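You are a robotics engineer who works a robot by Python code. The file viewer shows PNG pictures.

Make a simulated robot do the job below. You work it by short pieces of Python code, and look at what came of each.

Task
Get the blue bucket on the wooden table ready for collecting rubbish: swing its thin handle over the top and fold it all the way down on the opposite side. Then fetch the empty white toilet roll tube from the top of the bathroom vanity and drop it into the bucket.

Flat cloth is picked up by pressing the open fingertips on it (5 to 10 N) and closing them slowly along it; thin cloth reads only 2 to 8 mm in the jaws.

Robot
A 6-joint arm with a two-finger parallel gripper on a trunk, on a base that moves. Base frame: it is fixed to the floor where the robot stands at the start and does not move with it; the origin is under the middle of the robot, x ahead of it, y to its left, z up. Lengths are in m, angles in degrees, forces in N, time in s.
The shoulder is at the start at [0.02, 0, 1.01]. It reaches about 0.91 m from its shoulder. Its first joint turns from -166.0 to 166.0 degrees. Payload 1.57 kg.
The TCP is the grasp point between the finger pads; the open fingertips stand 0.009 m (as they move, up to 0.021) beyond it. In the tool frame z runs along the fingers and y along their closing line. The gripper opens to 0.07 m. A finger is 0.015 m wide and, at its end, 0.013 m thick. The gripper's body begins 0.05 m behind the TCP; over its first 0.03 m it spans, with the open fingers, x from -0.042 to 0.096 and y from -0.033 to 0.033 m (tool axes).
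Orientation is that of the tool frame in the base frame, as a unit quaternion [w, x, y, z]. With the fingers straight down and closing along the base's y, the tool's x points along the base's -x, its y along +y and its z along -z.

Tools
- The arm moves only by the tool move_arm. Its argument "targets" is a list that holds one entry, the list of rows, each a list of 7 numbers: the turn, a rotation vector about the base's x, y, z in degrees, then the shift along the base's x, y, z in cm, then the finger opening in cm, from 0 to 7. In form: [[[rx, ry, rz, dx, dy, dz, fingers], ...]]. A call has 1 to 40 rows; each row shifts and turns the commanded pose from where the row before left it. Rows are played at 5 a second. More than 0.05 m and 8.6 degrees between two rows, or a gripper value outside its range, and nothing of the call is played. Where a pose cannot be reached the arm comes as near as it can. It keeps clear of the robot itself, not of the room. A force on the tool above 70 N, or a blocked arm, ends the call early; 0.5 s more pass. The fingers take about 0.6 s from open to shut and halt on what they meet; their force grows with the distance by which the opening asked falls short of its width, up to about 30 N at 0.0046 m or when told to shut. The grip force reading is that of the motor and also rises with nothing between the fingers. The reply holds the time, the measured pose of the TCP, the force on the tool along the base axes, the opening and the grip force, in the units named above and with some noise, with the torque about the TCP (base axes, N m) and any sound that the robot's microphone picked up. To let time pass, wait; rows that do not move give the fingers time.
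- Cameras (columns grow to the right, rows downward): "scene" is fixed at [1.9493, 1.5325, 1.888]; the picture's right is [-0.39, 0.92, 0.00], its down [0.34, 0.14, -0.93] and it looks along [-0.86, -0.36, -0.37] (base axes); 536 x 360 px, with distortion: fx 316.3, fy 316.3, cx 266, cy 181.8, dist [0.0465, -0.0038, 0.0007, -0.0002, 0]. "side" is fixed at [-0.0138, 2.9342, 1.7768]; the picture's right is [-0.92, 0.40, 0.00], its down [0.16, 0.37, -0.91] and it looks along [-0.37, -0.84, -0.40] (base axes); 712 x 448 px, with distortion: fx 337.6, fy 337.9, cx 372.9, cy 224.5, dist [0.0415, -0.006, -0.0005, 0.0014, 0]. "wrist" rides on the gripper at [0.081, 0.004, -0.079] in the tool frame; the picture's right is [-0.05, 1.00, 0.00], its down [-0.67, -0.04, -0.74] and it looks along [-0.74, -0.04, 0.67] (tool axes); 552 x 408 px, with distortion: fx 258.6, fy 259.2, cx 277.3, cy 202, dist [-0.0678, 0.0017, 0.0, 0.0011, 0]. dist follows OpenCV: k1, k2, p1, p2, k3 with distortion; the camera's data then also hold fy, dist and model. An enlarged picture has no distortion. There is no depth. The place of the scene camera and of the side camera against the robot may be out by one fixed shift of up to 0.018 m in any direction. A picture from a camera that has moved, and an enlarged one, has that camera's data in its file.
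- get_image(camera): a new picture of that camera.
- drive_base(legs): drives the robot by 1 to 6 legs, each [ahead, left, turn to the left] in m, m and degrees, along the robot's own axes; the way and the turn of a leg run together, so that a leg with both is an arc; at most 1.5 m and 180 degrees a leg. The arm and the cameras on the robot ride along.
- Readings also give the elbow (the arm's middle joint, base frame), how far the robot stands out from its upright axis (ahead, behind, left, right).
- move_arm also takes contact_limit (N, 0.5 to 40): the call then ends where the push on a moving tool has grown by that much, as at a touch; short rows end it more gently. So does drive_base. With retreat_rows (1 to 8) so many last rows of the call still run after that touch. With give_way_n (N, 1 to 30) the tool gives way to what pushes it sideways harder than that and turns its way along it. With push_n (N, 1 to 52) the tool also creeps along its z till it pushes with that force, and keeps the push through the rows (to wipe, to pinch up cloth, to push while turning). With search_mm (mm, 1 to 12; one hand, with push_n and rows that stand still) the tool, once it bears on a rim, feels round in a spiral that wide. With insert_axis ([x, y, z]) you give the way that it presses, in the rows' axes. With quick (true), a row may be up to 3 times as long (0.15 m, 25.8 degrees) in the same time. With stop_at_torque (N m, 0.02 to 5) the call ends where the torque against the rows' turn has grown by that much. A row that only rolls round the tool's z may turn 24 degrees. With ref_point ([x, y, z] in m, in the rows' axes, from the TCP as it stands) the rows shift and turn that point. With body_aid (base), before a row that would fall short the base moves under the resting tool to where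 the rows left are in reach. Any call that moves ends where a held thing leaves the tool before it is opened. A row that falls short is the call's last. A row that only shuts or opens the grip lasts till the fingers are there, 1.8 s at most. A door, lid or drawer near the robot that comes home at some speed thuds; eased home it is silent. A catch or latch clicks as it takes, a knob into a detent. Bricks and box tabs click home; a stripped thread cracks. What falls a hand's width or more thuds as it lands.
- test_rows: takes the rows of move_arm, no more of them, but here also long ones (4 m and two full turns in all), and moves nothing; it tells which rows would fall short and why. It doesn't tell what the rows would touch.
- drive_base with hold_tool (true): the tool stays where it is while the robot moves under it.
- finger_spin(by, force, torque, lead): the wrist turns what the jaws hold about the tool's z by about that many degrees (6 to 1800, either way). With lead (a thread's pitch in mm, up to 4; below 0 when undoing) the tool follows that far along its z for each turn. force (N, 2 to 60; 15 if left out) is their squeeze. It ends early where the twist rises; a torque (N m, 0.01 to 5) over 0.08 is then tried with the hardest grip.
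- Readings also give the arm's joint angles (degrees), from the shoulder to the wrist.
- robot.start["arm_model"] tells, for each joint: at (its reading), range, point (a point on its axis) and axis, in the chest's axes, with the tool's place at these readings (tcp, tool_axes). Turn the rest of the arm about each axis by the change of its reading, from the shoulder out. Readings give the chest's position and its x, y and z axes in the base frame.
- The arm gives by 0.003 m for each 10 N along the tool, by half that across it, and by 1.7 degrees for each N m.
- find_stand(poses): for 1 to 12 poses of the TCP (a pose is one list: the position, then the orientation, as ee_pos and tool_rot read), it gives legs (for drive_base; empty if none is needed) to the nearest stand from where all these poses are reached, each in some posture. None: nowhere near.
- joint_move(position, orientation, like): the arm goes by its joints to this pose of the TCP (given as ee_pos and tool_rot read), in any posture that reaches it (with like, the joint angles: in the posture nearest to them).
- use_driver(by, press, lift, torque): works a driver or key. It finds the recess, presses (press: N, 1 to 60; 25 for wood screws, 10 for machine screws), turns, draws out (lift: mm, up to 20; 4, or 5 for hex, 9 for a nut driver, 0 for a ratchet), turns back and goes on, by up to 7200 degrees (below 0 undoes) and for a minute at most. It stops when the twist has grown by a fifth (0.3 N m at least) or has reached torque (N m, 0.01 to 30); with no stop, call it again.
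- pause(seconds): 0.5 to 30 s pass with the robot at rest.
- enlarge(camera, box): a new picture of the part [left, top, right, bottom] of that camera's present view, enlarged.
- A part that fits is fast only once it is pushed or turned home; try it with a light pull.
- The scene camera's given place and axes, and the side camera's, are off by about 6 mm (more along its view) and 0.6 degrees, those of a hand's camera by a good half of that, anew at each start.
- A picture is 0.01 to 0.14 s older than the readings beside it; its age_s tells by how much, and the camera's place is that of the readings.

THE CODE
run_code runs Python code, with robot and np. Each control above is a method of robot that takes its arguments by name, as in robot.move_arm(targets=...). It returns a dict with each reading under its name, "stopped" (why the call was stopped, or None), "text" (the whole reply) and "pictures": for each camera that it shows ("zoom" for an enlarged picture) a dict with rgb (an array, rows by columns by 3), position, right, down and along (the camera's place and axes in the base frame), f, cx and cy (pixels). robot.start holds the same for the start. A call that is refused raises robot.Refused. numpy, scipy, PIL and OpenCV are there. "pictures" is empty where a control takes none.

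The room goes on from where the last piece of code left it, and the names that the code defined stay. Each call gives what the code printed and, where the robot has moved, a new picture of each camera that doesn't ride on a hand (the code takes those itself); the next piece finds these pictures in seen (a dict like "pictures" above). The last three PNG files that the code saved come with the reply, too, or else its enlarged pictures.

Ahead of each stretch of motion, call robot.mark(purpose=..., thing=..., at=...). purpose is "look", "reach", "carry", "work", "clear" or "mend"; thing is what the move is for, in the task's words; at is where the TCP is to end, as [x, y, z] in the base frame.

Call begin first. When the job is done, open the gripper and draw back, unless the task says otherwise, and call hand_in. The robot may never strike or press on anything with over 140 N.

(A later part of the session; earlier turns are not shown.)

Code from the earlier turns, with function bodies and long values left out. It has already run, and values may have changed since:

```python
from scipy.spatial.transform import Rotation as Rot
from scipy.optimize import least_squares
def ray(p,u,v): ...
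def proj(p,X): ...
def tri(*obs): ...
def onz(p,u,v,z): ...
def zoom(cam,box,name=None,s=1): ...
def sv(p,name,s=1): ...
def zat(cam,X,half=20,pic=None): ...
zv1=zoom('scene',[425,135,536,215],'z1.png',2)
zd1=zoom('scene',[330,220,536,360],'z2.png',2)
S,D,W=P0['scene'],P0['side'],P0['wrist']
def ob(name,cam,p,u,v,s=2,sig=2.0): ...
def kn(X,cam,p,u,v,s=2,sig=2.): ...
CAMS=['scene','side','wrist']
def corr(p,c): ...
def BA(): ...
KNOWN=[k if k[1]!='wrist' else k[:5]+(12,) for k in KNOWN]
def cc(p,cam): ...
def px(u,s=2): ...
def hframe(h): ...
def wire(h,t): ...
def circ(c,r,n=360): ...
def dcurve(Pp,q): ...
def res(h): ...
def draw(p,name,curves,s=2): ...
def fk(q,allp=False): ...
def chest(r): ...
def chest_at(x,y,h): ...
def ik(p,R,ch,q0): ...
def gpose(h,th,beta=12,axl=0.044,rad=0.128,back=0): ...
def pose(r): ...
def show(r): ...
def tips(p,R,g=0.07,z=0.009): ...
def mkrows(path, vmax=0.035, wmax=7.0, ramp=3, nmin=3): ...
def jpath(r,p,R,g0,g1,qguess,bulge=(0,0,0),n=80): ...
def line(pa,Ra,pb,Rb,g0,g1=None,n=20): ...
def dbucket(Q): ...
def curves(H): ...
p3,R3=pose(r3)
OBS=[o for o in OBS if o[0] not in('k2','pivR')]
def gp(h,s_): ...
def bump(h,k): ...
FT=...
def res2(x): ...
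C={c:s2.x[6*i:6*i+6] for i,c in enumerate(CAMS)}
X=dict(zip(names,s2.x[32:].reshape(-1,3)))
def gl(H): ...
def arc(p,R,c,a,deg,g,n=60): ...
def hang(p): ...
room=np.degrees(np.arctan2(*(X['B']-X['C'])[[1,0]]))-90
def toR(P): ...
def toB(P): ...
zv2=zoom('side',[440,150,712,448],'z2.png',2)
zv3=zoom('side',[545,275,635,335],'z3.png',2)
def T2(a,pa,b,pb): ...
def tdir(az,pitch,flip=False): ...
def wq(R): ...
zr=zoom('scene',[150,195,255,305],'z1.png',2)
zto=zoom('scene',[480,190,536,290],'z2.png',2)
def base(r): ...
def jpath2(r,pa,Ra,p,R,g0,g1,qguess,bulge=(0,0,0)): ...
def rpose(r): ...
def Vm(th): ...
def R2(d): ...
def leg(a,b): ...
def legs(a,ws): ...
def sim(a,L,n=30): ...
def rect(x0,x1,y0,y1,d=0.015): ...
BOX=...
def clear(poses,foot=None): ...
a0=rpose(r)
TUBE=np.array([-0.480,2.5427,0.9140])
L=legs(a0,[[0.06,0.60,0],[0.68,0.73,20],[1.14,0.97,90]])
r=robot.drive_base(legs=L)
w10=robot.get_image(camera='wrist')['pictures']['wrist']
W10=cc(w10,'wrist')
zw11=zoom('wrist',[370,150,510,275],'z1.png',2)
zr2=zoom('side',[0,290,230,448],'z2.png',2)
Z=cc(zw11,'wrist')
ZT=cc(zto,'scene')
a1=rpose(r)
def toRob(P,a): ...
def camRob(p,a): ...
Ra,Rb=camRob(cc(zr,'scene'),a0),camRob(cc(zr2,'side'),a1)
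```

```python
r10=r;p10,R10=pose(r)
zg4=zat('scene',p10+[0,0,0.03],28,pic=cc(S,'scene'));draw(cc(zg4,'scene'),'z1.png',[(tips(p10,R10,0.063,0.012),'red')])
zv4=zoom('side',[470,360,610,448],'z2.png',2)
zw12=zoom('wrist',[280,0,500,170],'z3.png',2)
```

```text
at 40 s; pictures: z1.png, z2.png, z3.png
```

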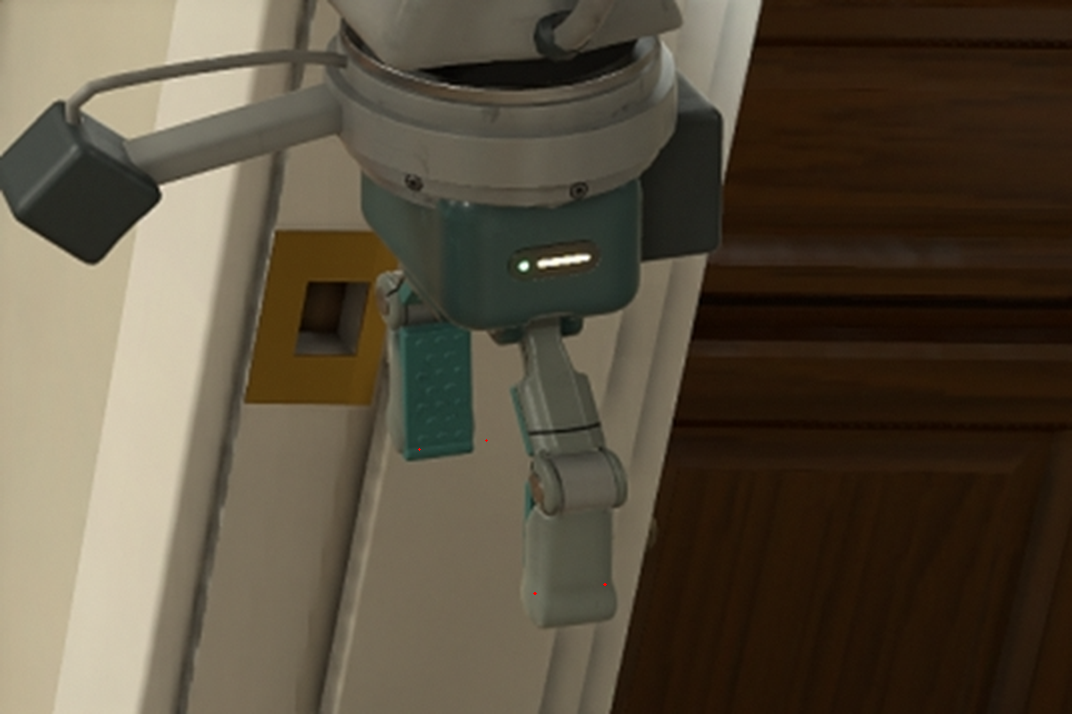

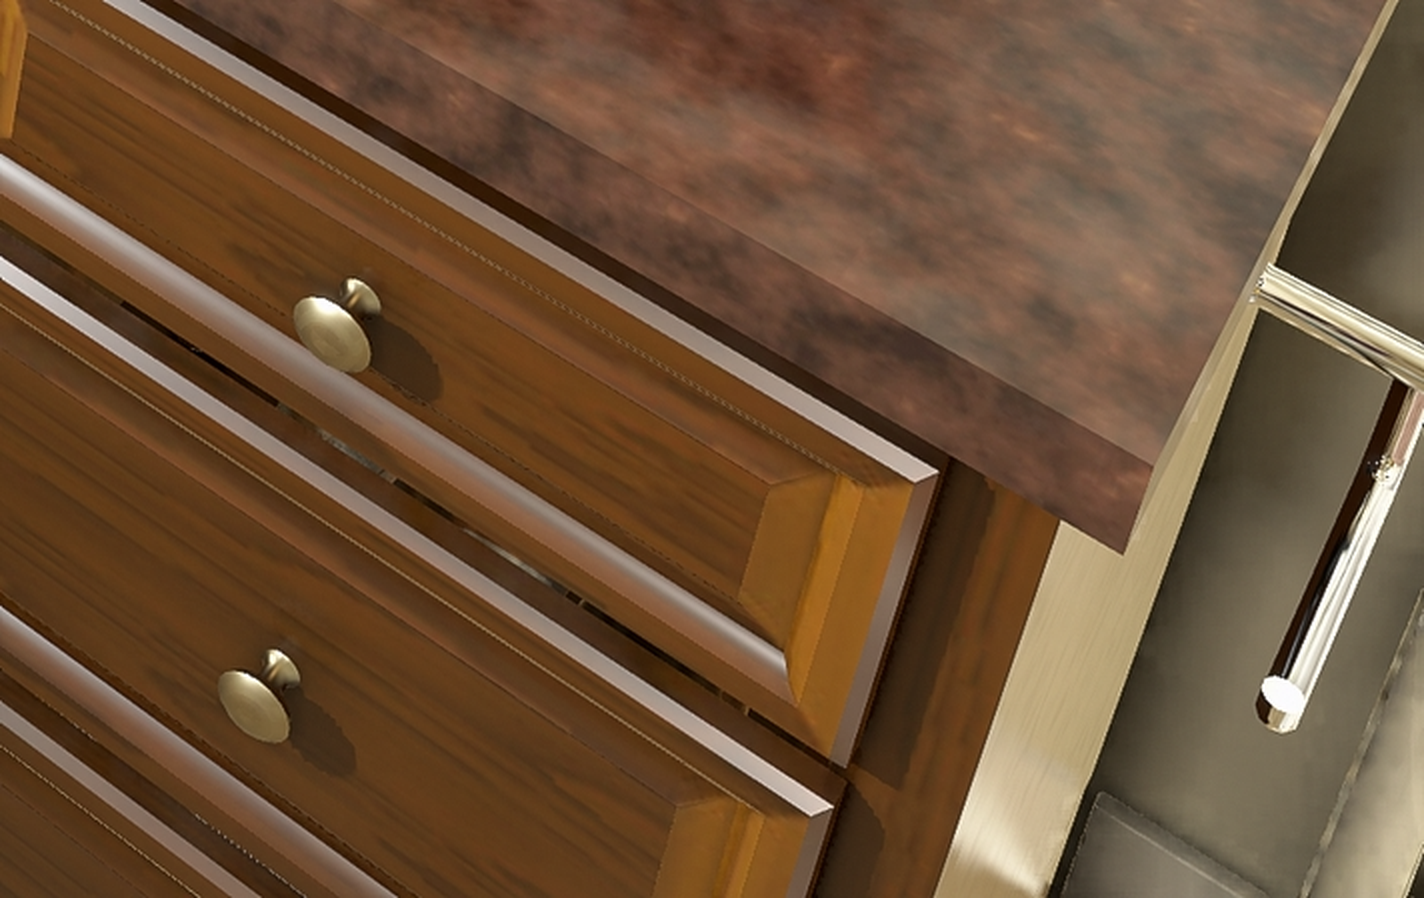

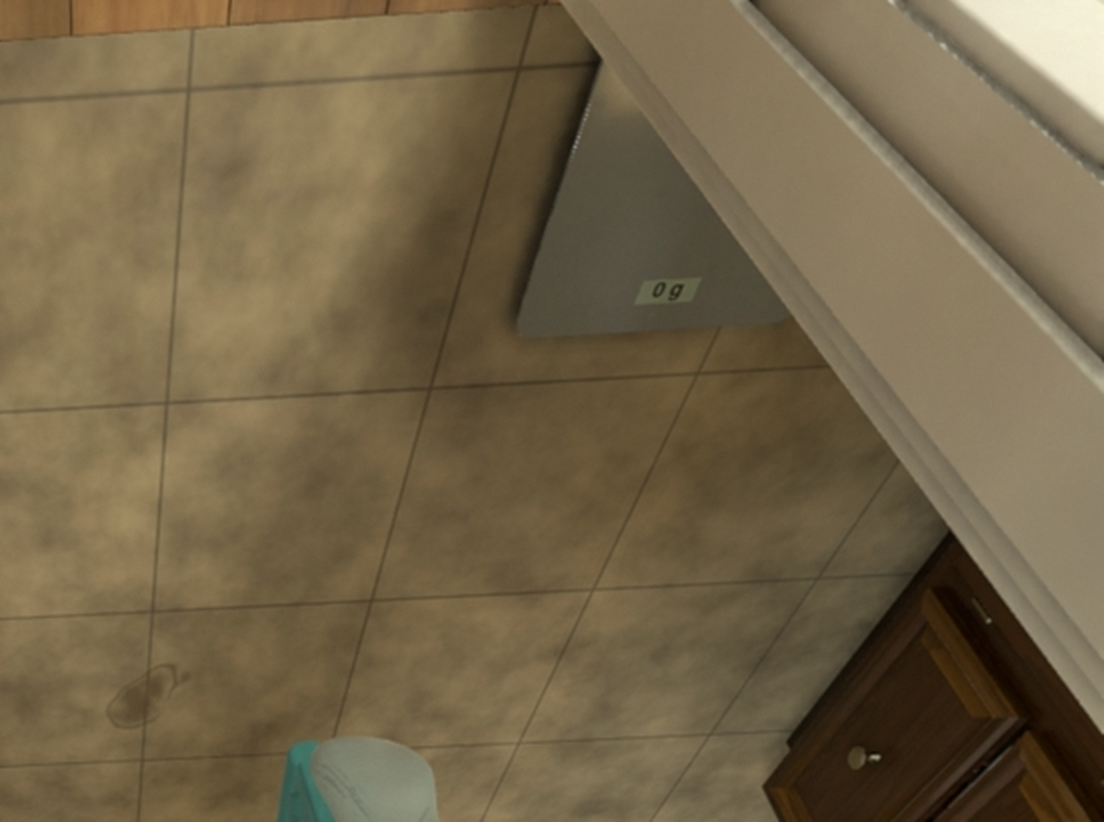

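```python
FLOOR=[]
for i,(a,b) in enumerate([((470,618),(518,69)),((693,622),(432,388)),((592,458),(697,373)),((795,461),(593,589)),((690,329),(817,578)),((874,331),(711,734))]):
    ob(f'f{i}','scene',zd1,*a);ob(f'f{i}','wrist',zw12,*b,sig=3);FLOOR.append(f'f{i}')
OBS=[o for o in OBS if o[0] not in('k1','jug')]
for n,a,b,c in [('k1',(725,171),(331,335),(961,481)),('k2',(680,330),(253,706),(840,266)),('vc',(988,55),(1153,467),(848,755))]:
    ob(n,'scene',zto,*a);ob(n,'side',zv4,*b,sig=3);ob(n,'wrist',zw11,*c,sig=4)
T=tips(p10,R10,0.063,0.012)
KNOWN=[k for k in KNOWN if k[1]!='wrist']
kn(T[1],'scene',zg4,473,451,sig=5);kn(T[3],'scene',zg4,406,459,sig=5)
for a,b,c,p,uv,sg in FT: kn(p3+R3.apply([a*0.0073,b*0.0422/2,0.0176]),c,p,*uv,sig=sg)
Cb=dict(C);Xb=dict(X)
def BA():
    names=sorted(set(o[0] for o in OBS))
    X0=[tri(*[(cc(o[2],o[1]),o[3],o[4]) for o in OBS if o[0]==n])[0] for n in names]
    def res(x):
        Cx={c:x[6*i:6*i+6] for i,c in enumerate(CAMS)};X=dict(zip(names,x[18:].reshape(-1,3)));r=[];cache={}
        def K(p,c):
            if id(p) not in cache: cache[id(p)]=corr(p,Cx[c])
            return cache[id(p)]
        for n,c,p,u,v,s in OBS: r+=list((proj(K(p,c),X[n])[0]-[u,v])/s)
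        for Xk,c,p,u,v,s in KNOWN: r+=list((proj(K(p,c),Xk)[0]-[u,v])/s)
        for c in CAMS: r+=list(Cx[c][:3]/np.radians(0.3 if c=='wrist' else 0.5))+list(Cx[c][3:]/(0.003 if c=='wrist' else 0.011))
        r+=[(X['rug'][2]-0.004)/0.005,(X['A'][2]-X['B'][2])/0.002,(X['C'][2]-X['B'][2])/0.002]+[X[n][2]/0.001 for n in FLOOR]
        return np.array(r)
    s=least_squares(res,np.r_[np.concatenate([C[c] for c in CAMS]),np.ravel(X0)],loss='soft_l1',x_scale=0.01,max_nfev=40)
    return {c:s.x[6*i:6*i+6] for i,c in enumerate(CAMS)},dict(zip(names,s.x[18:].reshape(-1,3))),s
C,X,s=BA()
for c in C: print(c,np.degrees(C[c][:3]),C[c][3:])
for n in X: print(n,toR(X[n]))
print(np.round(s.fun,1))
Z=cc(zw11,'wrist');ZT=cc(zto,'scene')
print('pedestal',np.array([toR(onz(Z,*px(u),0))[:2] for u in [(600,167),(500,170),(420,179),(370,196),(340,218),(324,248)]]).T)
for z in (0.47,0.49,0.51):
    print('lid',z,np.array([toR(onz(Z,*px(u),z))[:2] for u in [(760,515),(650,515),(540,528),(440,560),(364,610),(400,640),(500,648),(650,630)]]).T,toR(onz(ZT,*px((942,220)),z)))
for z in (0.39,0.41,0.43):
    print('rim',z,np.array([toR(onz(Z,*px(u),z))[:2] for u in [(740,450),(620,445),(500,463),(420,495),(375,528),(360,560)]]).T,toR(onz(ZT,*px((918,275)),z)),toR(onz(ZT,*px((975,330)),z)))
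```

```text
scene [-0.369  -0.494   0.3136] [-0.0036  0.0057 -0.0114]
side [0.1329 0.3957 0.0748] [-0.0026  0.0056 -0.0063]
wrist [0.0632 0.1403 0.4494] [ 0.0042 -0.      0.0055]
A [0.5    0.0848 0.7974]
B [1.0968 0.0849 0.7977]
C [ 1.0962 -1.1117  0.7975]
ball [ 0.9787 -0.0172  0.8303]
f0 [ 0.6767  1.713  -0.0001]
f1 [ 0.6744  2.0151 -0.    ]
f2 [ 0.3726  2.0171 -0.    ]
f3 [0.371  2.3228 0.    ]
f4 [0.0684 2.3212 0.    ]
f5 [0.0654 2.6279 0.    ]
jar [-0.3998  2.4739  0.9132]
k1 [0.0446 2.4334 0.6775]
k2 [0.0452 2.4337 0.4749]
l1 [ 1.0049 -0.7397  0.8025]
l2 [ 1.0219 -1.0358  0.8046]
l3 [ 0.5839 -0.7592  0.8031]
rib [ 0.6965 -0.2384  0.9614]
rug [0.5564 0.5834 0.005 ]
sh [-0.2505  2.7396  0.9803]
sign [-0.4617  2.3189  1.0626]
t2 [ 0.7294 -0.1174  0.8089]
tube [-0.4749  2.5459  0.9183]
vc [0.038  2.677  0.8181]
[ 0.9 -0.1  0.2 -0.2 -0.2  0.4  0.2  0.2 -0.4 -0.5 -0.6 -0.5 -0.8 -0.   1.9  0.6 -0.4  0.7  0.7  0.1 -0.1 -0.2 -1.   0.7  0.   0.1 -0.   0.1  0.
  0.  -0.   0.  -0.1 -0.3  0.1 -0.3  0.4  0.4 -0.1  0.1  0.1  0.6  0.1 -0.4  0.1  0.2  0.  -0.2  0.   0.1  0.  -0.1  0.   0.1  0.  -0.  -0.  -0.1
 -0.   0.1 -0.2  0.1  0.3  0.3  0.4 -0.6  2.6  0.8  0.4 -0.4  0.1 -0.5 -0.4 -0.2  0.5 -0.3 -0.1 -0.7  0.2 -0.2 -0.1 -0.2  0.1  0.2  0.2  0.   0.4
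  0.   0.3 -0.4  0.2  0.2  0.3 -0.1  0.1  0.1 -0.   0.   0.3  0.1 -0.2  0.1 -0.   0.1  0.   0.4 -0.4 -0.1  0.   0.1 -0.3  0.4  0.3  0.1 -0.2  0.1
 -1.3 -0.4  0.1  0.  -0.1  0.2  0.4 -0.  -0.2  0.2 -0.3  0.  -0.1  0.1 -0.1  0.3 -0.2 -0.7  0.3  0.4  0.  -0.6  0.1  0.3 -0.2 -0.  -0.2 -0.6  0.3
  0.1 -0.7 -1.   0.6 -0.3  0.5 -1.   0.3  0.8  0.1 -0.2  0.5 -0.6  0.2  0.5  1.5  1.4 -0.   1.8  0.2 -0.2 -0.1 -0.1 -0.  -0.   0.   0.   0. ]
pedestal [[-0.1855 -0.0613  0.0323  0.0815  0.1014  0.0961]
 [ 2.9137  2.9109  2.9225  2.9543  3.      3.0678]]
lid 0.47 [[-0.1967 -0.0715  0.0359  0.1109  0.1388  0.0491 -0.0981 -0.2656]
 [ 2.9404  2.9299  2.9541  3.0341  3.1816  3.2899  3.3317  3.2841]] [-0.2317  2.9125  0.47  ]
lid 0.49 [[-0.1615 -0.0397  0.0649  0.1379  0.1651  0.0778 -0.0656 -0.2286]
 [ 2.8963  2.8861  2.9097  2.9876  3.1311  3.2366  3.2773  3.2309]] [-0.1948  2.8817  0.49  ]
lid 0.51 [[-0.1264 -0.0078  0.0939  0.1649  0.1913  0.1065 -0.033  -0.1917]
 [ 2.8522  2.8423  2.8652  2.941   3.0807  3.1833  3.2229  3.1778]] [-0.1579  2.8508  0.51  ]
rim 0.39 [[-0.2071 -0.0613  0.0552  0.1122  0.1284  0.1078]
 [ 2.9379  2.9142  2.9482  3.025   3.1143  3.2113]] [-0.2349  2.9083  0.39  ] [-0.1047  2.8872  0.39  ]
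rim 0.41 [[-0.1751 -0.0327  0.081   0.1367  0.1524  0.1324]
 [ 2.898   2.875   2.9081  2.9831  3.0703  3.165 ]] [-0.1999  2.8792  0.41  ] [-0.0715  2.8584  0.41  ]
rim 0.43 [[-0.1431 -0.0041  0.1068  0.1611  0.1765  0.1569]
 [ 2.8582  2.8357  2.868   2.9412  3.0263  3.1186]] [-0.165  2.85   0.43 ] [-0.0383  2.8296  0.43  ]
at 40 s; pictures: none, as the robot has not moved
```

```python
BOX.update(mat=(1.47,1.77,1.98,2.83),mop=(1.14,1.47,2.78,3.3),cab=(0.3,0.95,3.15,3.5),toilet=(-0.53,0.18,2.835,3.23))
a1=rpose(r)
for ws in ([[1.13,2.0,90],[1.0,2.36,128],[0.66,2.60,188]],[[1.12,1.95,90],[0.99,2.35,125],[0.66,2.60,188]],[[1.12,2.05,90],[0.97,2.39,130],[0.66,2.60,188]]):
    L=legs(a1,ws);print(np.round(L,2),clear(sim(a1,L)))
```

```text
[[ 1.03  0.01 -0.5 ]
 [ 0.39  0.01 38.  ]
 [ 0.42 -0.1  60.  ]] {'table': 0.513, 'bar': 0.427, 'board': 0.4, 'chest': 0.371, 'wallL': 0.099, 'wallR': 0.109, 'scale': 0.199, 'van': 0.236, 'mat': -0.059, 'mop': -0.055, 'cab': 0.173, 'toilet': 0.065}
[[ 0.98  0.02 -0.5 ]
 [ 0.43  0.   35.  ]
 [ 0.42 -0.1  63.  ]] {'table': 0.513, 'bar': 0.427, 'board': 0.4, 'chest': 0.361, 'wallL': 0.089, 'wallR': 0.108, 'scale': 0.188, 'van': 0.236, 'mat': -0.041, 'mop': -0.056, 'cab': 0.173, 'toilet': 0.065}
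[[ 1.08  0.02 -0.5 ]
 [ 0.38  0.03 40.  ]
 [ 0.38 -0.09 58.  ]] {'table': 0.513, 'bar': 0.427, 'board': 0.4, 'chest': 0.364, 'wallL': 0.09, 'wallR': 0.109, 'scale': 0.189, 'van': 0.236, 'mat': -0.044, 'mop': -0.052, 'cab': 0.172, 'toilet': 0.065}
at 40 s; pictures: none, as the robot has not moved
```

```python
from scipy.optimize import minimize
F2=rect(-.373,.373,-.333,.333,0.04)
def mk(x): return [[x[0],x[1],x[2]*100],[x[3],x[4],x[5]*100],[0.66,2.50,184]]
def cost(x):
    L=legs(a1,mk(x));c=clear(sim(a1,L,14),F2);c['mat']+=0.07
    return sum(np.exp(-v/0.025) for v in c.values())+0.05*sum(np.hypot(l[0],l[1]) for l in L)
o=minimize(cost,[1.12,1.9,0.9,0.97,2.32,1.3],method='Nelder-Mead',options=dict(maxfev=500))
ws=mk(o.x);L=legs(a1,ws);print(np.round(ws,3),np.round(L,2),clear(sim(a1,L)))
```

```text
[[  1.089   2.086  95.619]
 [  0.869   2.283 128.9  ]
 [  0.66    2.5   184.   ]] [[ 1.11 -0.    5.12]
 [ 0.27  0.13 33.28]
 [ 0.29 -0.12 55.1 ]] {'table': 0.513, 'bar': 0.427, 'board': 0.4, 'chest': 0.371, 'wallL': 0.093, 'wallR': 0.11, 'scale': 0.081, 'van': 0.238, 'mat': 0.028, 'mop': 0.028, 'cab': 0.28, 'toilet': 0.09}
at 40 s; pictures: none, as the robot has not moved
```

```python
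TUBE=toR(X['tube'])
robot.mark(purpose='reach',thing='empty white toilet roll tube',at=toB(TUBE+[0.005,0,-0.018]).tolist())
r=robot.drive_base(legs=L);show(r);a2=rpose(r);print(a2);r11=r
w11=robot.get_image(camera='wrist')['pictures']['wrist'];draw(cc(w11,'wrist'),'z1.png',[(np.array(list(X.values())),'red')])
zr3=zoom('scene',[400,255,536,360],'z2.png',2)
```

```text
clock: 49.8
ee_pos: [-0.6331, 2.4244, 1.1673]
tool_rot: [0.018, 0.974, 0.21, -0.083]
contact_force: [-0.1, 1.0, 1.0]
ft_torque: [-0.01, 0.03, -0.02]
gripper_width: 0.0618
grasp_force: 0.1
joint angles: [0.3, -11.2, 0.0, 109.8, 0.0, 71.6, 0.2]
elbow: [-0.2772, 2.5878, 1.3722]
robot x, y, heading: [-0.2906, 2.5822, -155.1]
stands out: [0.411, 0.372, 0.334, 0.334]
chest position: [-0.2898, 2.5815, 1.0087]
chest axes: [[-0.9075, -0.4201, -0.0006], [0.4201, -0.9075, -0.0004], [-0.0004, -0.0006, 1.0]]
[   0.654     2.5149 -176.0976]
at 50 s; pictures: scene, side, z1.png, z2.png
```

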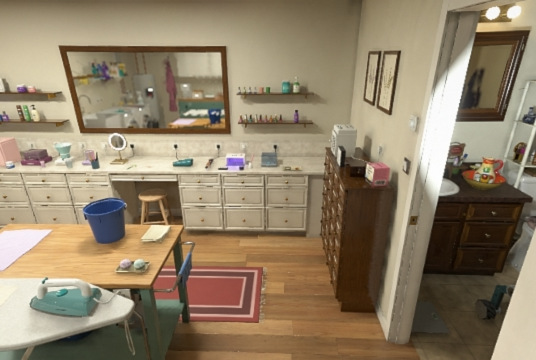

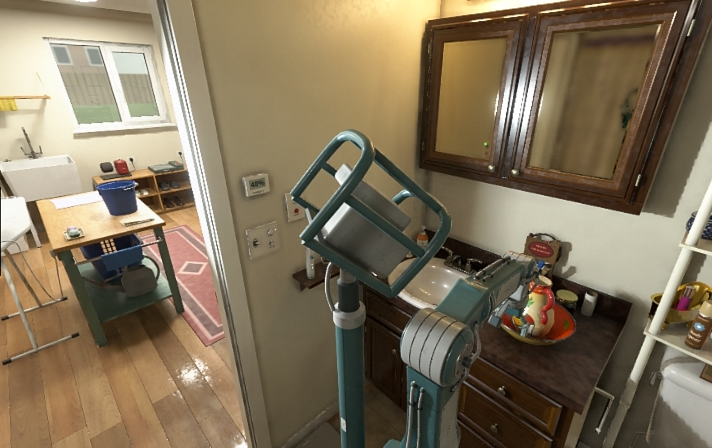

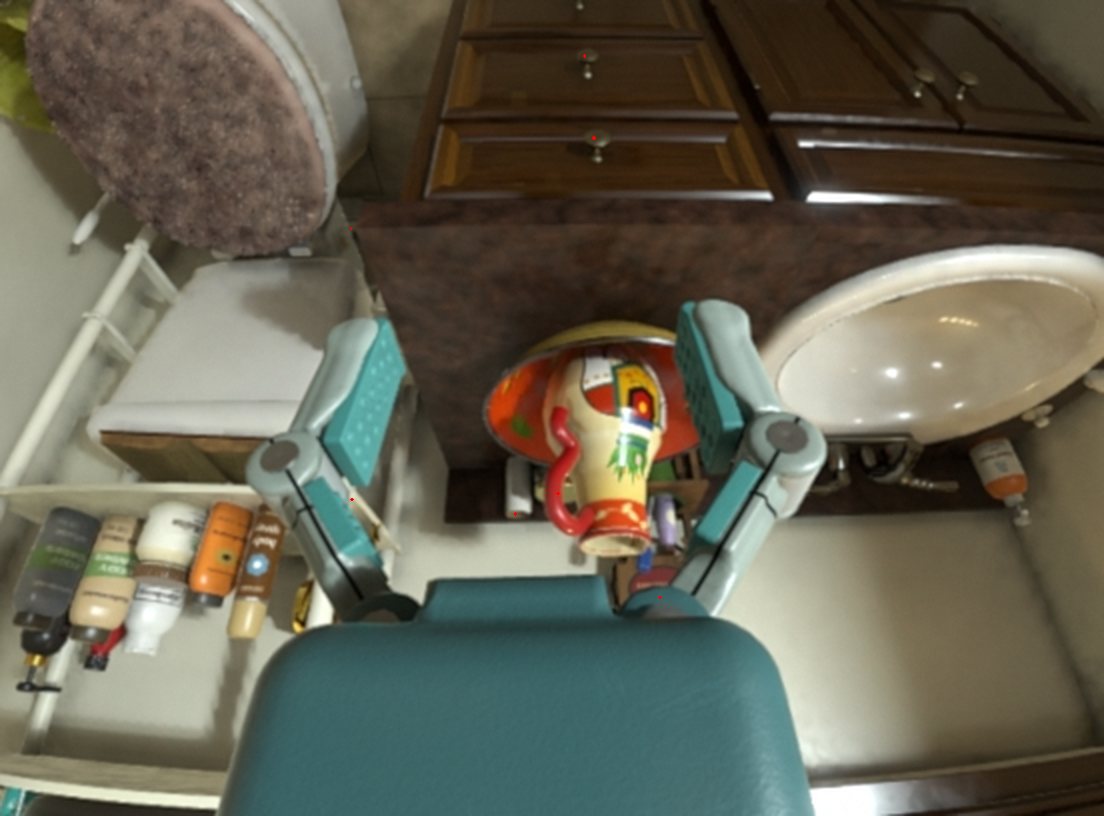

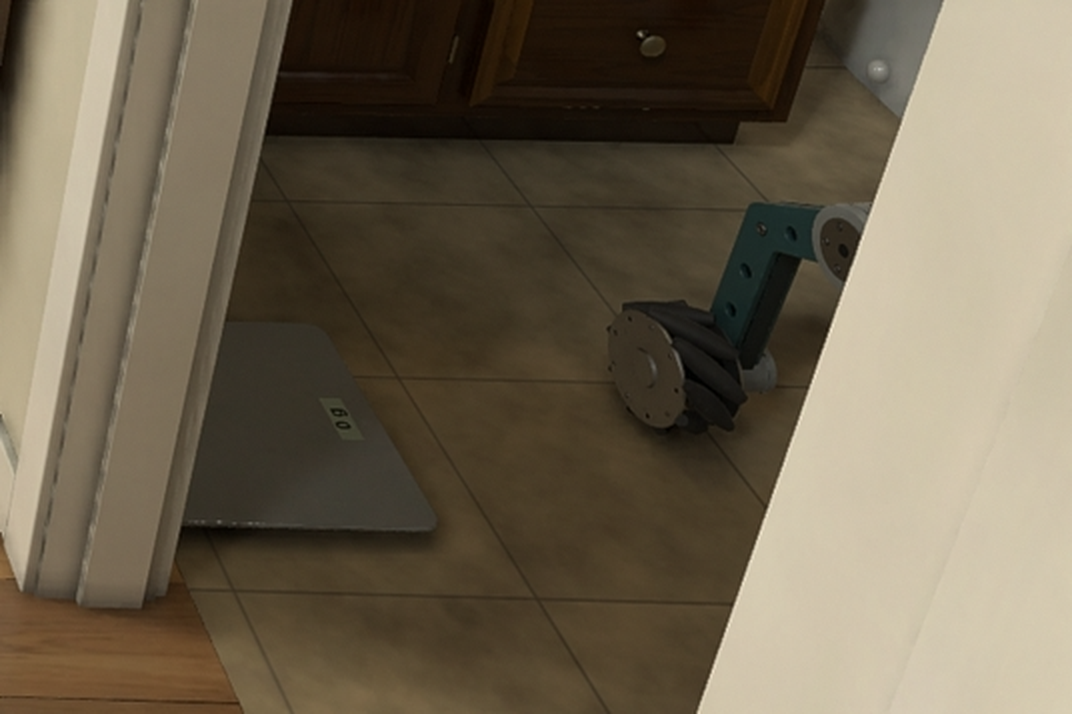

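```python
Ra,Rb,Rc=camRob(cc(zr,'scene'),a0),camRob(cc(zr2,'side'),a1),camRob(cc(zr3,'scene'),a2)
print('hub',tri((Ra,*px((714,634))),(Rc,*px((646,368)))))
print('hip',tri((Ra,*px((688,372))),(Rb,*px((832,538))),(Rc,*px((842,250)))))
print('knee out',tri((Ra,*px((640,492))),(Rc,*px((750,204)))),'knee in',tri((Ra,*px((612,490))),(Rc,*px((785,203)))))
print('motor',onz(Rc,*px((776,370)),0.085),onz(Ra,*px((606,634)),0.085))
W11=cc(w11,'wrist')
print('bolt',T2((357,83),W11,(866,536),cc(zto,'scene')))
for z in (0.41,0.43): print('rim',np.array([toR(onz(W11,*px(u),z))[:2] for u in [(268,2),(305,60),(328,120),(337,170)]]).T)
for z in (0.48,0.5): print('lid',np.array([toR(onz(W11,*px(u),z))[:2] for u in [(225,2),(280,65),(315,140),(28,40),(60,130),(130,215),(240,255)]]).T)
zw13=zoom('wrist',[215,185,345,290],'z1.png',2)
for az,pt in [(180,10),(188,35),(180,45)]:
    o=robot.find_stand(poses=[toB(TUBE+[0.005,0,-0.018]).tolist()+wq(tdir(az,pt,True))]);print(az,pt,o['text'])
```

```text
hub (array([0.2473, 0.2507, 0.07  ]), [0.003127762199926605, 0.0031277621999268664])
hip (array([0.1068, 0.2122, 0.3554]), [0.005375081283761949, 0.007071881292366594, 0.003361815452531017])
knee out (array([0.2563, 0.1774, 0.2887]), [0.0027134710627261245, 0.002713471062726071]) knee in (array([0.2543, 0.1419, 0.2902]), [0.0015893747648693184, 0.0015893747648694204])
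motor [0.2244 0.1198 0.085 ] [0.2709 0.1219 0.085 ]
bolt (array([-0.187 ,  2.9067,  0.0335]), np.float64(0.0037))
rim [[ 0.101   0.0221 -0.0708 -0.1608]
 [ 2.8642  2.8402  2.8367  2.8517]]
rim [[ 0.1075  0.0305 -0.0602 -0.1479]
 [ 2.855   2.8316  2.8282  2.8428]]
lid [[ 0.1277  0.0469 -0.0638  0.1126 -0.0189 -0.1823 -0.2835]
 [ 2.8868  2.8468  2.8375  3.1856  3.2328  3.2212  3.0653]]
lid [[ 0.134   0.0554 -0.0523  0.1194 -0.0086 -0.1677 -0.2662]
 [ 2.8762  2.8372  2.8281  3.1669  3.2129  3.2016  3.0499]]
180 10 legs: [[0.375, -0.15, 0.0], [0.0, 0.0, 15.0]]
188 35 legs: [[0.375, -0.15, 0.0], [0.0, 0.0, 15.0]]
180 45 legs: [[0.375, -0.15, 0.0], [0.0, 0.0, 15.0]]
at 50 s; pictures: scene, side, z1.png
```

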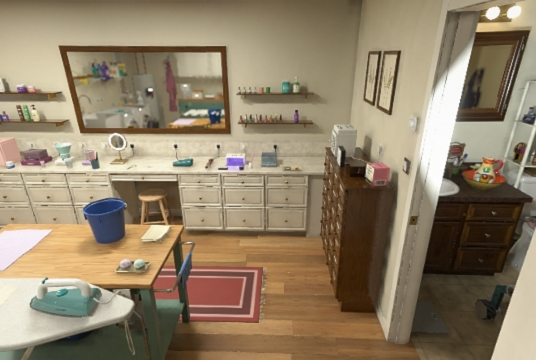

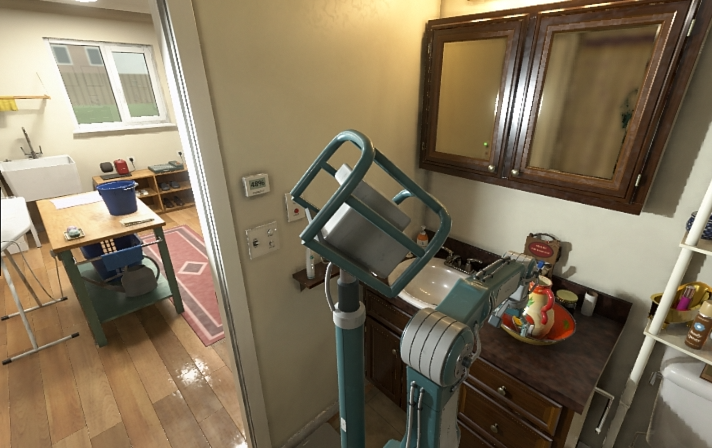

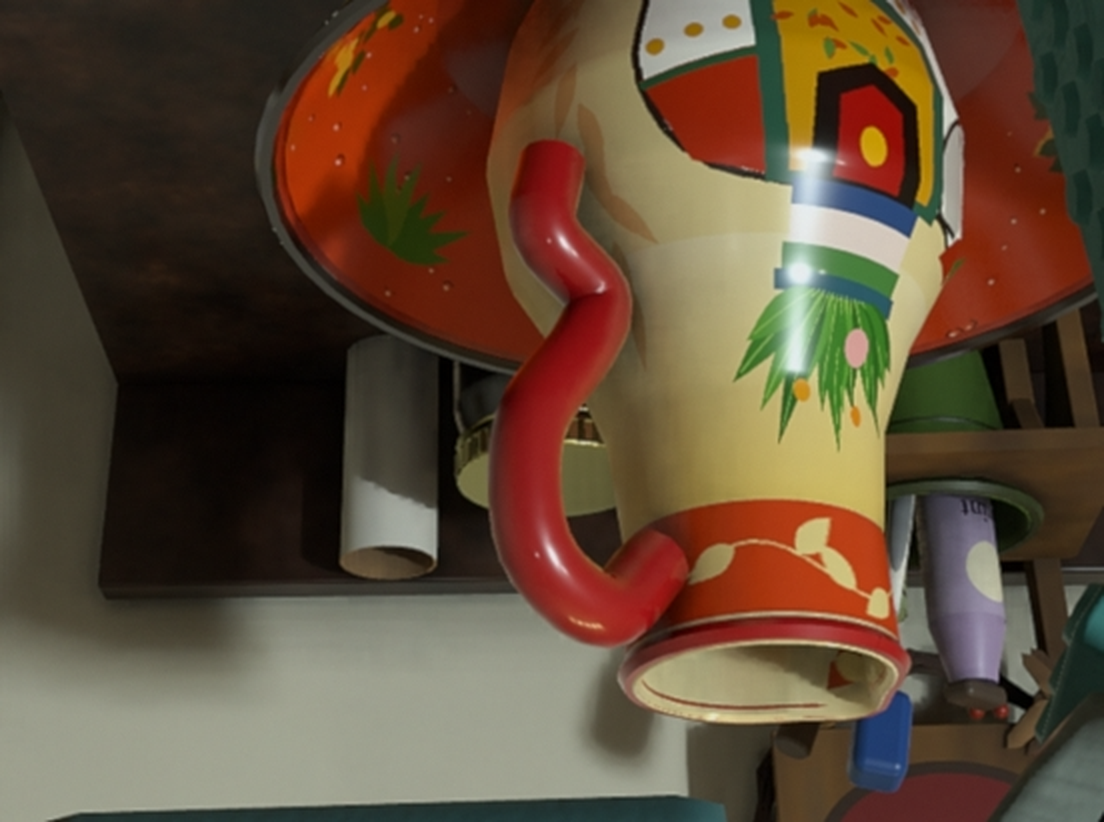

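```python
REAL=np.concatenate([rect(-.2,.2,-.14,.14)]+[rect(.17,.335,.175,.265)*[sx,sy] for sx in(1,-1) for sy in(1,-1)]+[rect(.06,.29,.115,.22)*[sx,sy] for sx in(1,-1) for sy in(1,-1)])
BOX['van']=(-0.53,0.02,1.64,2.655)
L=legs(a2,[[0.355,2.615,192]]);print(L,clear(sim(a2,L),REAL))
robot.mark(purpose='reach',thing='empty white toilet roll tube',at=toB(TUBE+[0.005,0,-0.018]).tolist())
r=robot.drive_base(legs=L);show(r);a3=rpose(r);print(a3);r12=r
w12=robot.get_image(camera='wrist')['pictures']['wrist'];draw(cc(w12,'wrist'),'z1.png',[(np.array(list(X.values())),'red')])
zw14=zat('wrist',X['tube']+[0,0,-0.03],60,pic=w12);sv(zw14,'z2.png',2)
```

```text
[[0.2824805481886769, -0.14065010957863955, 8.097556595631204]] {'table': 2.15, 'bar': 2.067, 'board': 2.078, 'chest': 0.728, 'wallL': 0.588, 'wallR': 0.857, 'scale': 0.268, 'van': 0.03, 'mat': 0.464, 'mop': 0.168, 'cab': 0.206, 'toilet': -0.004}
clock: 52.1
ee_pos: [-0.9225, 2.3618, 1.168]
tool_rot: [0.024, 0.957, 0.277, -0.082]
contact_force: [-0.3, 0.3, 0.1]
ft_torque: [-0.01, 0.02, 0.02]
gripper_width: 0.0618
grasp_force: 0.0
joint angles: [0.3, -11.2, 0.0, 109.8, 0.0, 71.6, 0.2]
elbow: [-0.5933, 2.5754, 1.3731]
robot x, y, heading: [-0.6054, 2.5685, -147.0]
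stands out: [0.411, 0.374, 0.321, 0.327]
chest position: [-0.6025, 2.5672, 1.0093]
chest axes: [[-0.8395, -0.5433, -0.0006], [0.5433, -0.8395, -0.0005], [-0.0002, -0.0007, 1.0]]
[   0.3552    2.6149 -167.9976]
at 52 s; pictures: scene, side, z1.png, z2.png
```

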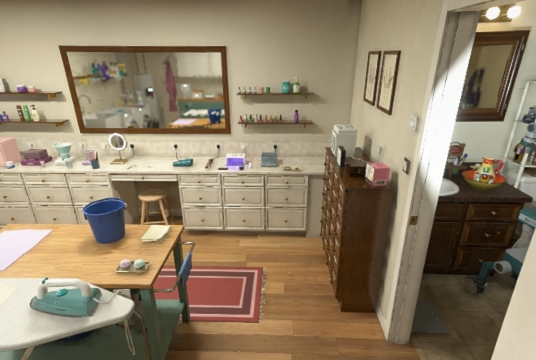

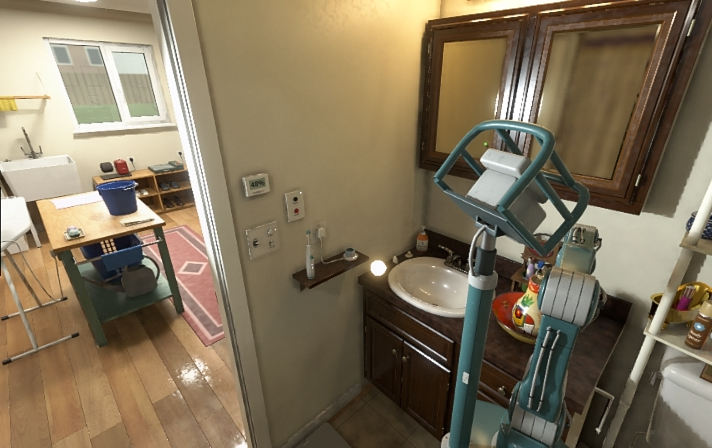

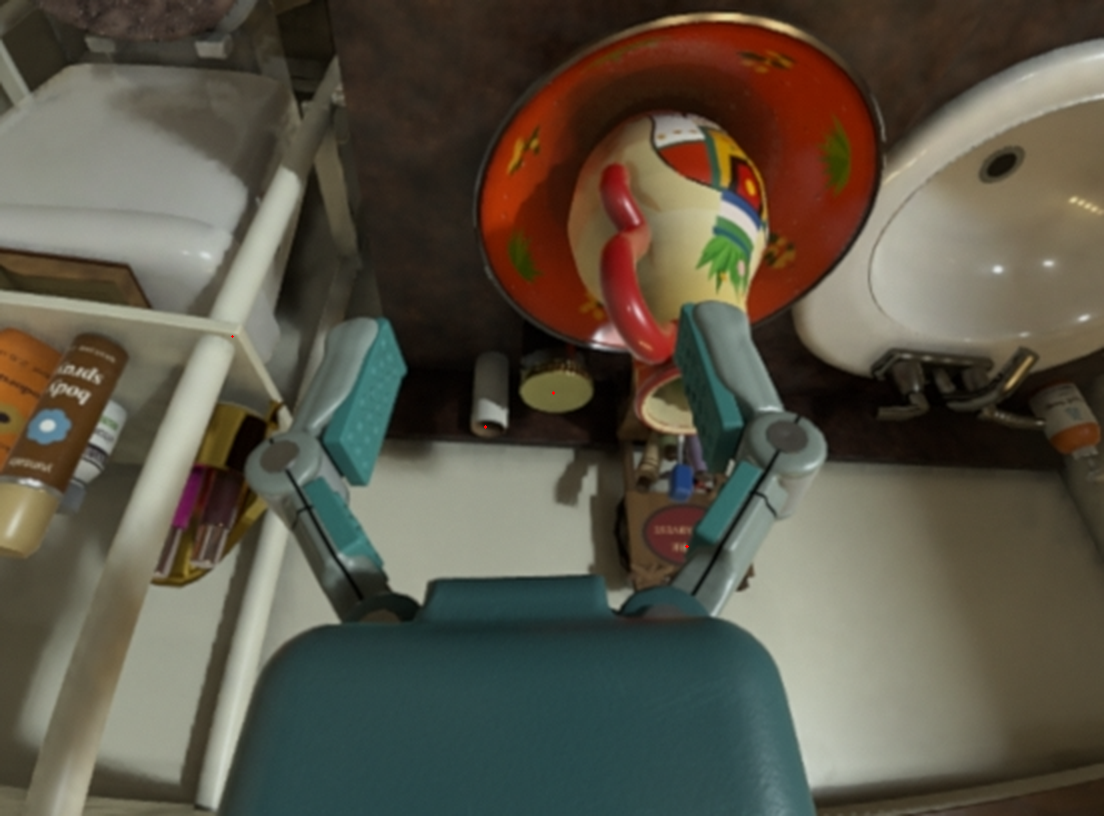

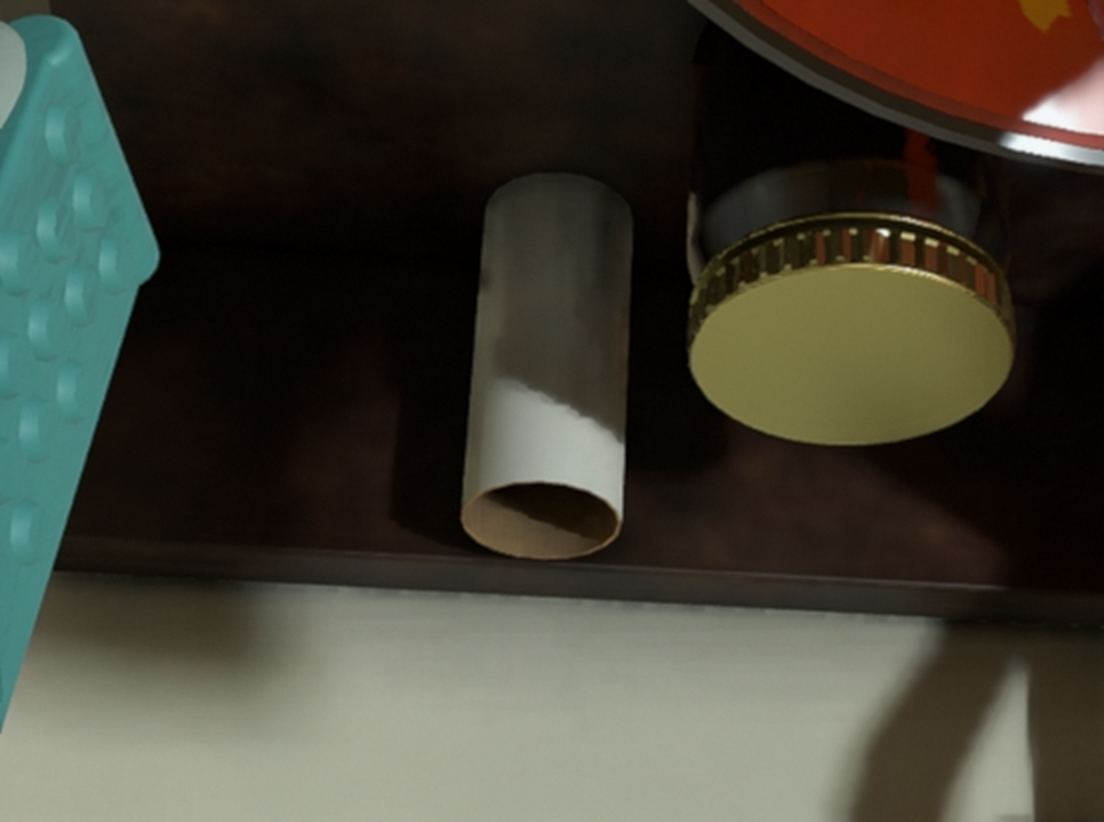

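```python
OBS=[o for o in OBS if o[0] not in('tube','jar')]
ob('tube','scene',zv1,524,256,sig=2);ob('tube','side',zv3,749,281,sig=3);ob('tube','wrist',zw13,388,562,sig=3);ob('tube','wrist',zw14,542,521,sig=3)
ob('jar','scene',zv1,492,285,sig=4);ob('jar','side',zv3,387,308,sig=4);ob('jar','wrist',zw14,852,355,sig=4)
ob('k1','wrist',w11,597,138,sig=1.5);ob('k2','wrist',w11,587,56,sig=1.5);ob('sh','wrist',w12,237,335,sig=2)
C,X,s=BA()
for c in C: print(c,np.degrees(C[c][:3]),C[c][3:])
for n in ('tube','jar','sh','vc'): print(n,toR(X[n]))
TUBE=toR(X['tube']);JAR=toR(X['jar']);W12=cc(w12,'wrist');W13=cc(zw13,'wrist');W14=cc(zw14,'wrist');V2=cc(zv2,'side');V1=cc(zv1,'scene')
print('tube edge',[toR(onz(W14,*px(u),TUBE[2])) for u in [(461,519),(622,523)]],'jar edge',[toR(onz(W14,*px(u),JAR[2])) for u in [(689,355),(1015,355)]],'splash',toR(onz(W14,*px((600,565)),TUBE[2])),toR(onz(W14,*px((600,600)),TUBE[2])))
Q=toR(np.array([onz(W12,*px(u),0.907) for u in [(474,220),(510,110),(600,40),(720,13),(840,65),(886,150),(850,250),(610,351),(520,315)]]))[:,:2];BOWL=least_squares(lambda x:np.linalg.norm(Q-x[:2],axis=1)-x[2],[-.2,2.4,0.15]).x;print('bowl',BOWL)
JUG=T2((765,680),W13,(829,396),V2)[0];hl=T2((553,155),W13,(838,520),V2)[0];print(JUG,hl)
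dj=(hl-JUG)[:2];dj/=np.linalg.norm(dj);nj=toB([-dj[1],dj[0],0])
JH=[]
for u in [(672,240),(700,232),(724,255),(718,285),(690,305),(670,322),(688,345)]:
    o,d=ray(V1,*px(u));JH.append(toR(o+d*((toB(JUG)-o)@nj)/(d@nj)))
JH=np.array(JH);print(JH)
print('cabinet corner',T2((1116,197),V2,(1258*2/2.5,303*2/2.5),cc(S,'scene')))
def cyl(Q,c,rad,top):
    rr=np.linalg.norm(Q[:,:2]-c[:2],axis=1)-rad;zz=Q[:,2]-top
    return np.where((rr>0)&(zz>0),np.hypot(rr,zz),np.maximum(rr,zz))
def hand_sph(g):
    L=[[0,s_*(g/2+0.0065),z,0.009] for s_ in(1,-1) for z in(0.006,-0.004,-0.014)]+[[0,s_*(g/2+0.010),-0.024,0.011] for s_ in(1,-1)]
    L+=[[x,y,z,0.01] for x in(-.033,0,.015) for y in(-.024,0,.024) for z in(-.06,-.08)]+[[0,0,z,0.04] for z in(-.105,-.13,-.15)]+[[0.092,0,-0.088,0.024],[0.055,0,-0.1,0.012]]+[[0,y,-0.191,0.045] for y in(-.03,0,.03)]
    return np.array(L)
def vclear(p,R,g,q,ch):
    Sp=hand_sph(g);Q=p+R.apply(Sp[:,:3]);rad=Sp[:,3]
    ps=fk(q,True)[2];el=ch[0]+ch[1]@ps[2];wr=p+R.apply([0,0,-0.191])
    Q=toR(np.r_[Q,[wr+(el-wr)*s_ for s_ in np.linspace(0,1,12)]]);rad=np.r_[rad,np.full(12,0.055)]
    o=dict(jug=cyl(Q,JUG,0.05,1.075),jh=np.linalg.norm(Q[:,None]-JH,axis=2).min(1)-0.01,bowl=cyl(Q,BOWL,BOWL[2],0.91),jar=cyl(Q,JAR,0.041,JAR[2]),shelf=np.hypot(np.maximum(0,Q[:,0]+0.25),2.738-Q[:,1]),wall=Q[:,0]+0.50,cab=np.hypot(np.maximum(0,Q[:,0]+0.40),np.maximum(0,1.25-Q[:,2])))
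    return {k:round(float((v-rad).min()),3) for k,v in o.items()}
Rt=tdir(187,50,True);ptg=toB(TUBE+[0.002,0.0002,-0.019]);ptp=ptg-Rt.apply([0,0,0.065])
path=jpath(r,ptp,Rt,0.062,0.062,[5,60,0,50,0,30,0],bulge=toB([0,0.045,0.0]))
q_=r['joint angles'];ch=chest(r)
for a in path[::8]+line(ptp,Rt,ptg,Rt,0.062,n=4):
    q_,e=ik(a[0],a[1],ch,q_);print(toR(a[0]),np.round(q_),round(e,1),vclear(*a,q_,ch))
print(robot.test_rows(targets=[mkrows(path+line(ptp,Rt,ptg,Rt,0.062)[1:])])['text'])
```

```text
scene [-0.3608 -0.5366  0.3129] [-0.0021  0.006  -0.0107]
side [0.1822 0.4448 0.0511] [-0.0072  0.0063 -0.0028]
wrist [0.1233 0.1521 0.5075] [0.0042 0.0001 0.005 ]
tube [-0.4726  2.5413  0.9206]
jar [-0.3963  2.4701  0.9136]
sh [-0.247   2.735   0.9811]
vc [0.0409 2.6724 0.8197]
tube edge [array([-0.4748,  2.5623,  0.9206]), array([-0.4723,  2.5202,  0.9206])] jar edge [array([-0.4008,  2.509 ,  0.9136]), array([-0.3917,  2.4307,  0.9136])] splash [-0.4962  2.5247  0.9206] [-0.5167  2.5235  0.9206]
bowl [-0.1761  2.4132  0.1515]
[-0.171   2.419   1.0662] [-0.1293  2.4728  0.9269]
[[-0.1408  2.458   1.0482]
 [-0.1294  2.4727  1.0597]
 [-0.116   2.4898  1.0425]
 [-0.115   2.4912  1.0145]
 [-0.1248  2.4785  0.9917]
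 [-0.1316  2.4697  0.9728]
 [-0.1208  2.4837  0.9546]]
cabinet corner (array([-0.4131,  2.6084,  1.318 ]), np.float64(0.0004))
[-0.0149  2.5355  1.168 ] [  0. -13.   0. 111.  -0.  72.   0.] 0.0 {'jug': 0.148, 'jh': 0.141, 'bowl': 0.246, 'jar': 0.417, 'shelf': 0.265, 'wall': 0.448, 'cab': 0.349}
[-0.0635  2.5333  1.1601] [  2.  -7.   0. 107.   1.  67.  -1.] 0.0 {'jug': 0.109, 'jh': 0.102, 'bowl': 0.236, 'jar': 0.374, 'shelf': 0.232, 'wall': 0.403, 'cab': 0.304}
[-0.1117  2.5361  1.1489] [  3.  -1.   0. 102.   1.  62.  -3.] 0.0 {'jug': 0.078, 'jh': 0.072, 'bowl': 0.224, 'jar': 0.331, 'shelf': 0.199, 'wall': 0.359, 'cab': 0.261}
[-0.1592  2.5427  1.1341] [ 5.  5.  0. 98.  3. 57. -5.] 0.0 {'jug': 0.057, 'jh': 0.062, 'bowl': 0.209, 'jar': 0.287, 'shelf': 0.166, 'wall': 0.315, 'cab': 0.22}
[-0.2055  2.5515  1.1161] [ 7. 11.  0. 94.  4. 52. -7.] 0.0 {'jug': 0.052, 'jh': 0.078, 'bowl': 0.192, 'jar': 0.245, 'shelf': 0.134, 'wall': 0.272, 'cab': 0.184}
[-0.2501  2.5608  1.0948] [ 9. 17.  0. 90.  5. 48. -9.] 0.0 {'jug': 0.071, 'jh': 0.098, 'bowl': 0.171, 'jar': 0.203, 'shelf': 0.105, 'wall': 0.231, 'cab': 0.155}
[-0.2926  2.5681  1.0705] [ 10.  24.   0.  85.   6.  43. -11.] 0.0 {'jug': 0.092, 'jh': 0.095, 'bowl': 0.147, 'jar': 0.164, 'shelf': 0.085, 'wall': 0.189, 'cab': 0.136}
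[-0.3325  2.5711  1.0433] [ 10.  30.   0.  81.   7.  38. -11.] 0.0 {'jug': 0.102, 'jh': 0.107, 'bowl': 0.127, 'jar': 0.126, 'shelf': 0.075, 'wall': 0.15, 'cab': 0.116}
[-0.3694  2.5679  1.0135] [ 10.  36.   0.  76.   7.  33. -11.] 0.0 {'jug': 0.103, 'jh': 0.121, 'bowl': 0.105, 'jar': 0.09, 'shelf': 0.078, 'wall': 0.113, 'cab': 0.103}
[-0.4029  2.5584  0.9813] [ 9. 43.  0. 71.  7. 29. -9.] 0.0 {'jug': 0.087, 'jh': 0.096, 'bowl': 0.07, 'jar': 0.055, 'shelf': 0.089, 'wall': 0.08, 'cab': 0.107}
[-0.4292  2.5466  0.9514] [ 8. 48.  0. 67.  5. 25. -7.] 0.0 {'jug': 0.064, 'jh': 0.073, 'bowl': 0.042, 'jar': 0.026, 'shelf': 0.102, 'wall': 0.053, 'cab': 0.123}
[-0.443   2.5449  0.9348] [ 8. 52.  0. 62.  5. 25. -6.] 0.0 {'jug': 0.058, 'jh': 0.064, 'bowl': 0.038, 'jar': 0.016, 'shelf': 0.103, 'wall': 0.04, 'cab': 0.131}
[-0.4568  2.5432  0.9182] [ 8. 56.  0. 58.  4. 26. -6.] 0.0 {'jug': 0.053, 'jh': 0.055, 'bowl': 0.039, 'jar': 0.015, 'shelf': 0.105, 'wall': 0.026, 'cab': 0.142}
[-0.4706  2.5415  0.9016] [ 8. 60.  0. 52.  4. 27. -6.] 0.0 {'jug': 0.047, 'jh': 0.045, 'bowl': 0.046, 'jar': 0.012, 'shelf': 0.107, 'wall': 0.012, 'cab': 0.153}
every row is in reach
at 52 s; pictures: scene, side
```

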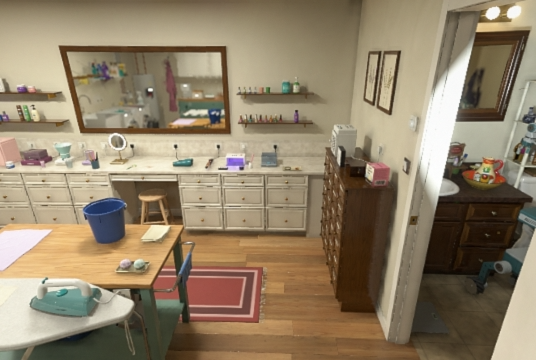

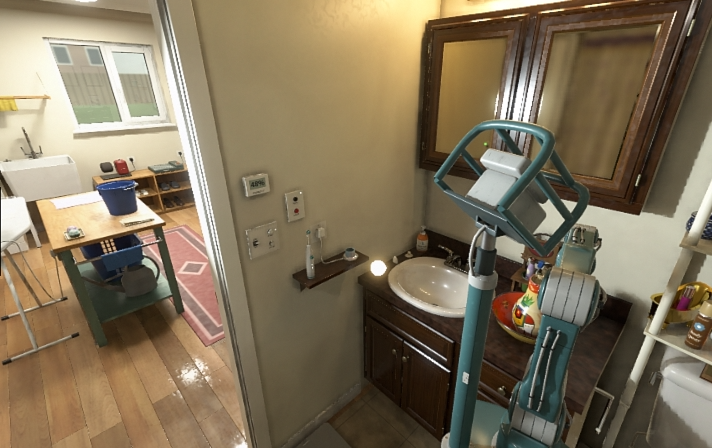

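```python
robot.mark(purpose='reach',thing='empty white toilet roll tube',at=ptg.tolist())
r=robot.move_arm(targets=[mkrows(path,0.03,6,3)]);show(r);r13=r;p13,R13=pose(r);print(toR(p13))
w13=robot.get_image(camera='wrist')['pictures']['wrist']
def tcv(): return [(circ(X['tube'],0.0212,40),'red'),(circ(X['jar'],0.0395,50),'yellow'),(toB(np.array([[-0.4962,t,TUBE[2]] for t in np.linspace(2.4,2.67,40)])),'lime')]
draw(cc(w13,'wrist'),'z1.png',tcv())
zw15=zoom('wrist',[190,40,400,220]);draw(cc(zw15,'wrist'),'z2.png',tcv())
zs10=zoom('scene',[445,135,536,200],'z3.png',2)
```

```text
clock: 57.1
ee_pos: [-1.3112, 2.2239, 0.9533]
tool_rot: [0.084, 0.911, 0.231, -0.331]
contact_force: [-0.4, 0.0, -0.2]
ft_torque: [0.03, 0.04, -0.03]
gripper_width: 0.0618
grasp_force: 0.1
joint angles: [7.8, 49.6, 0.0, 65.0, 4.8, 25.5, -6.9]
elbow: [-0.8882, 2.43, 1.2122]
joints allow a turn about the tool's z of: [180.0, -160.0]
robot x, y, heading: [-0.6059, 2.5688, -147.0]
stands out: [0.797, 0.374, 0.322, 0.327]
chest position: [-0.6052, 2.5666, 1.0102]
chest axes: [[-0.8395, -0.5433, -0.0018], [0.5433, -0.8395, -0.0003], [-0.0014, -0.0013, 1.0]]
[-0.4272  2.5461  0.9533]
at 57 s; pictures: scene, side, z1.png, z2.png, z3.png
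```

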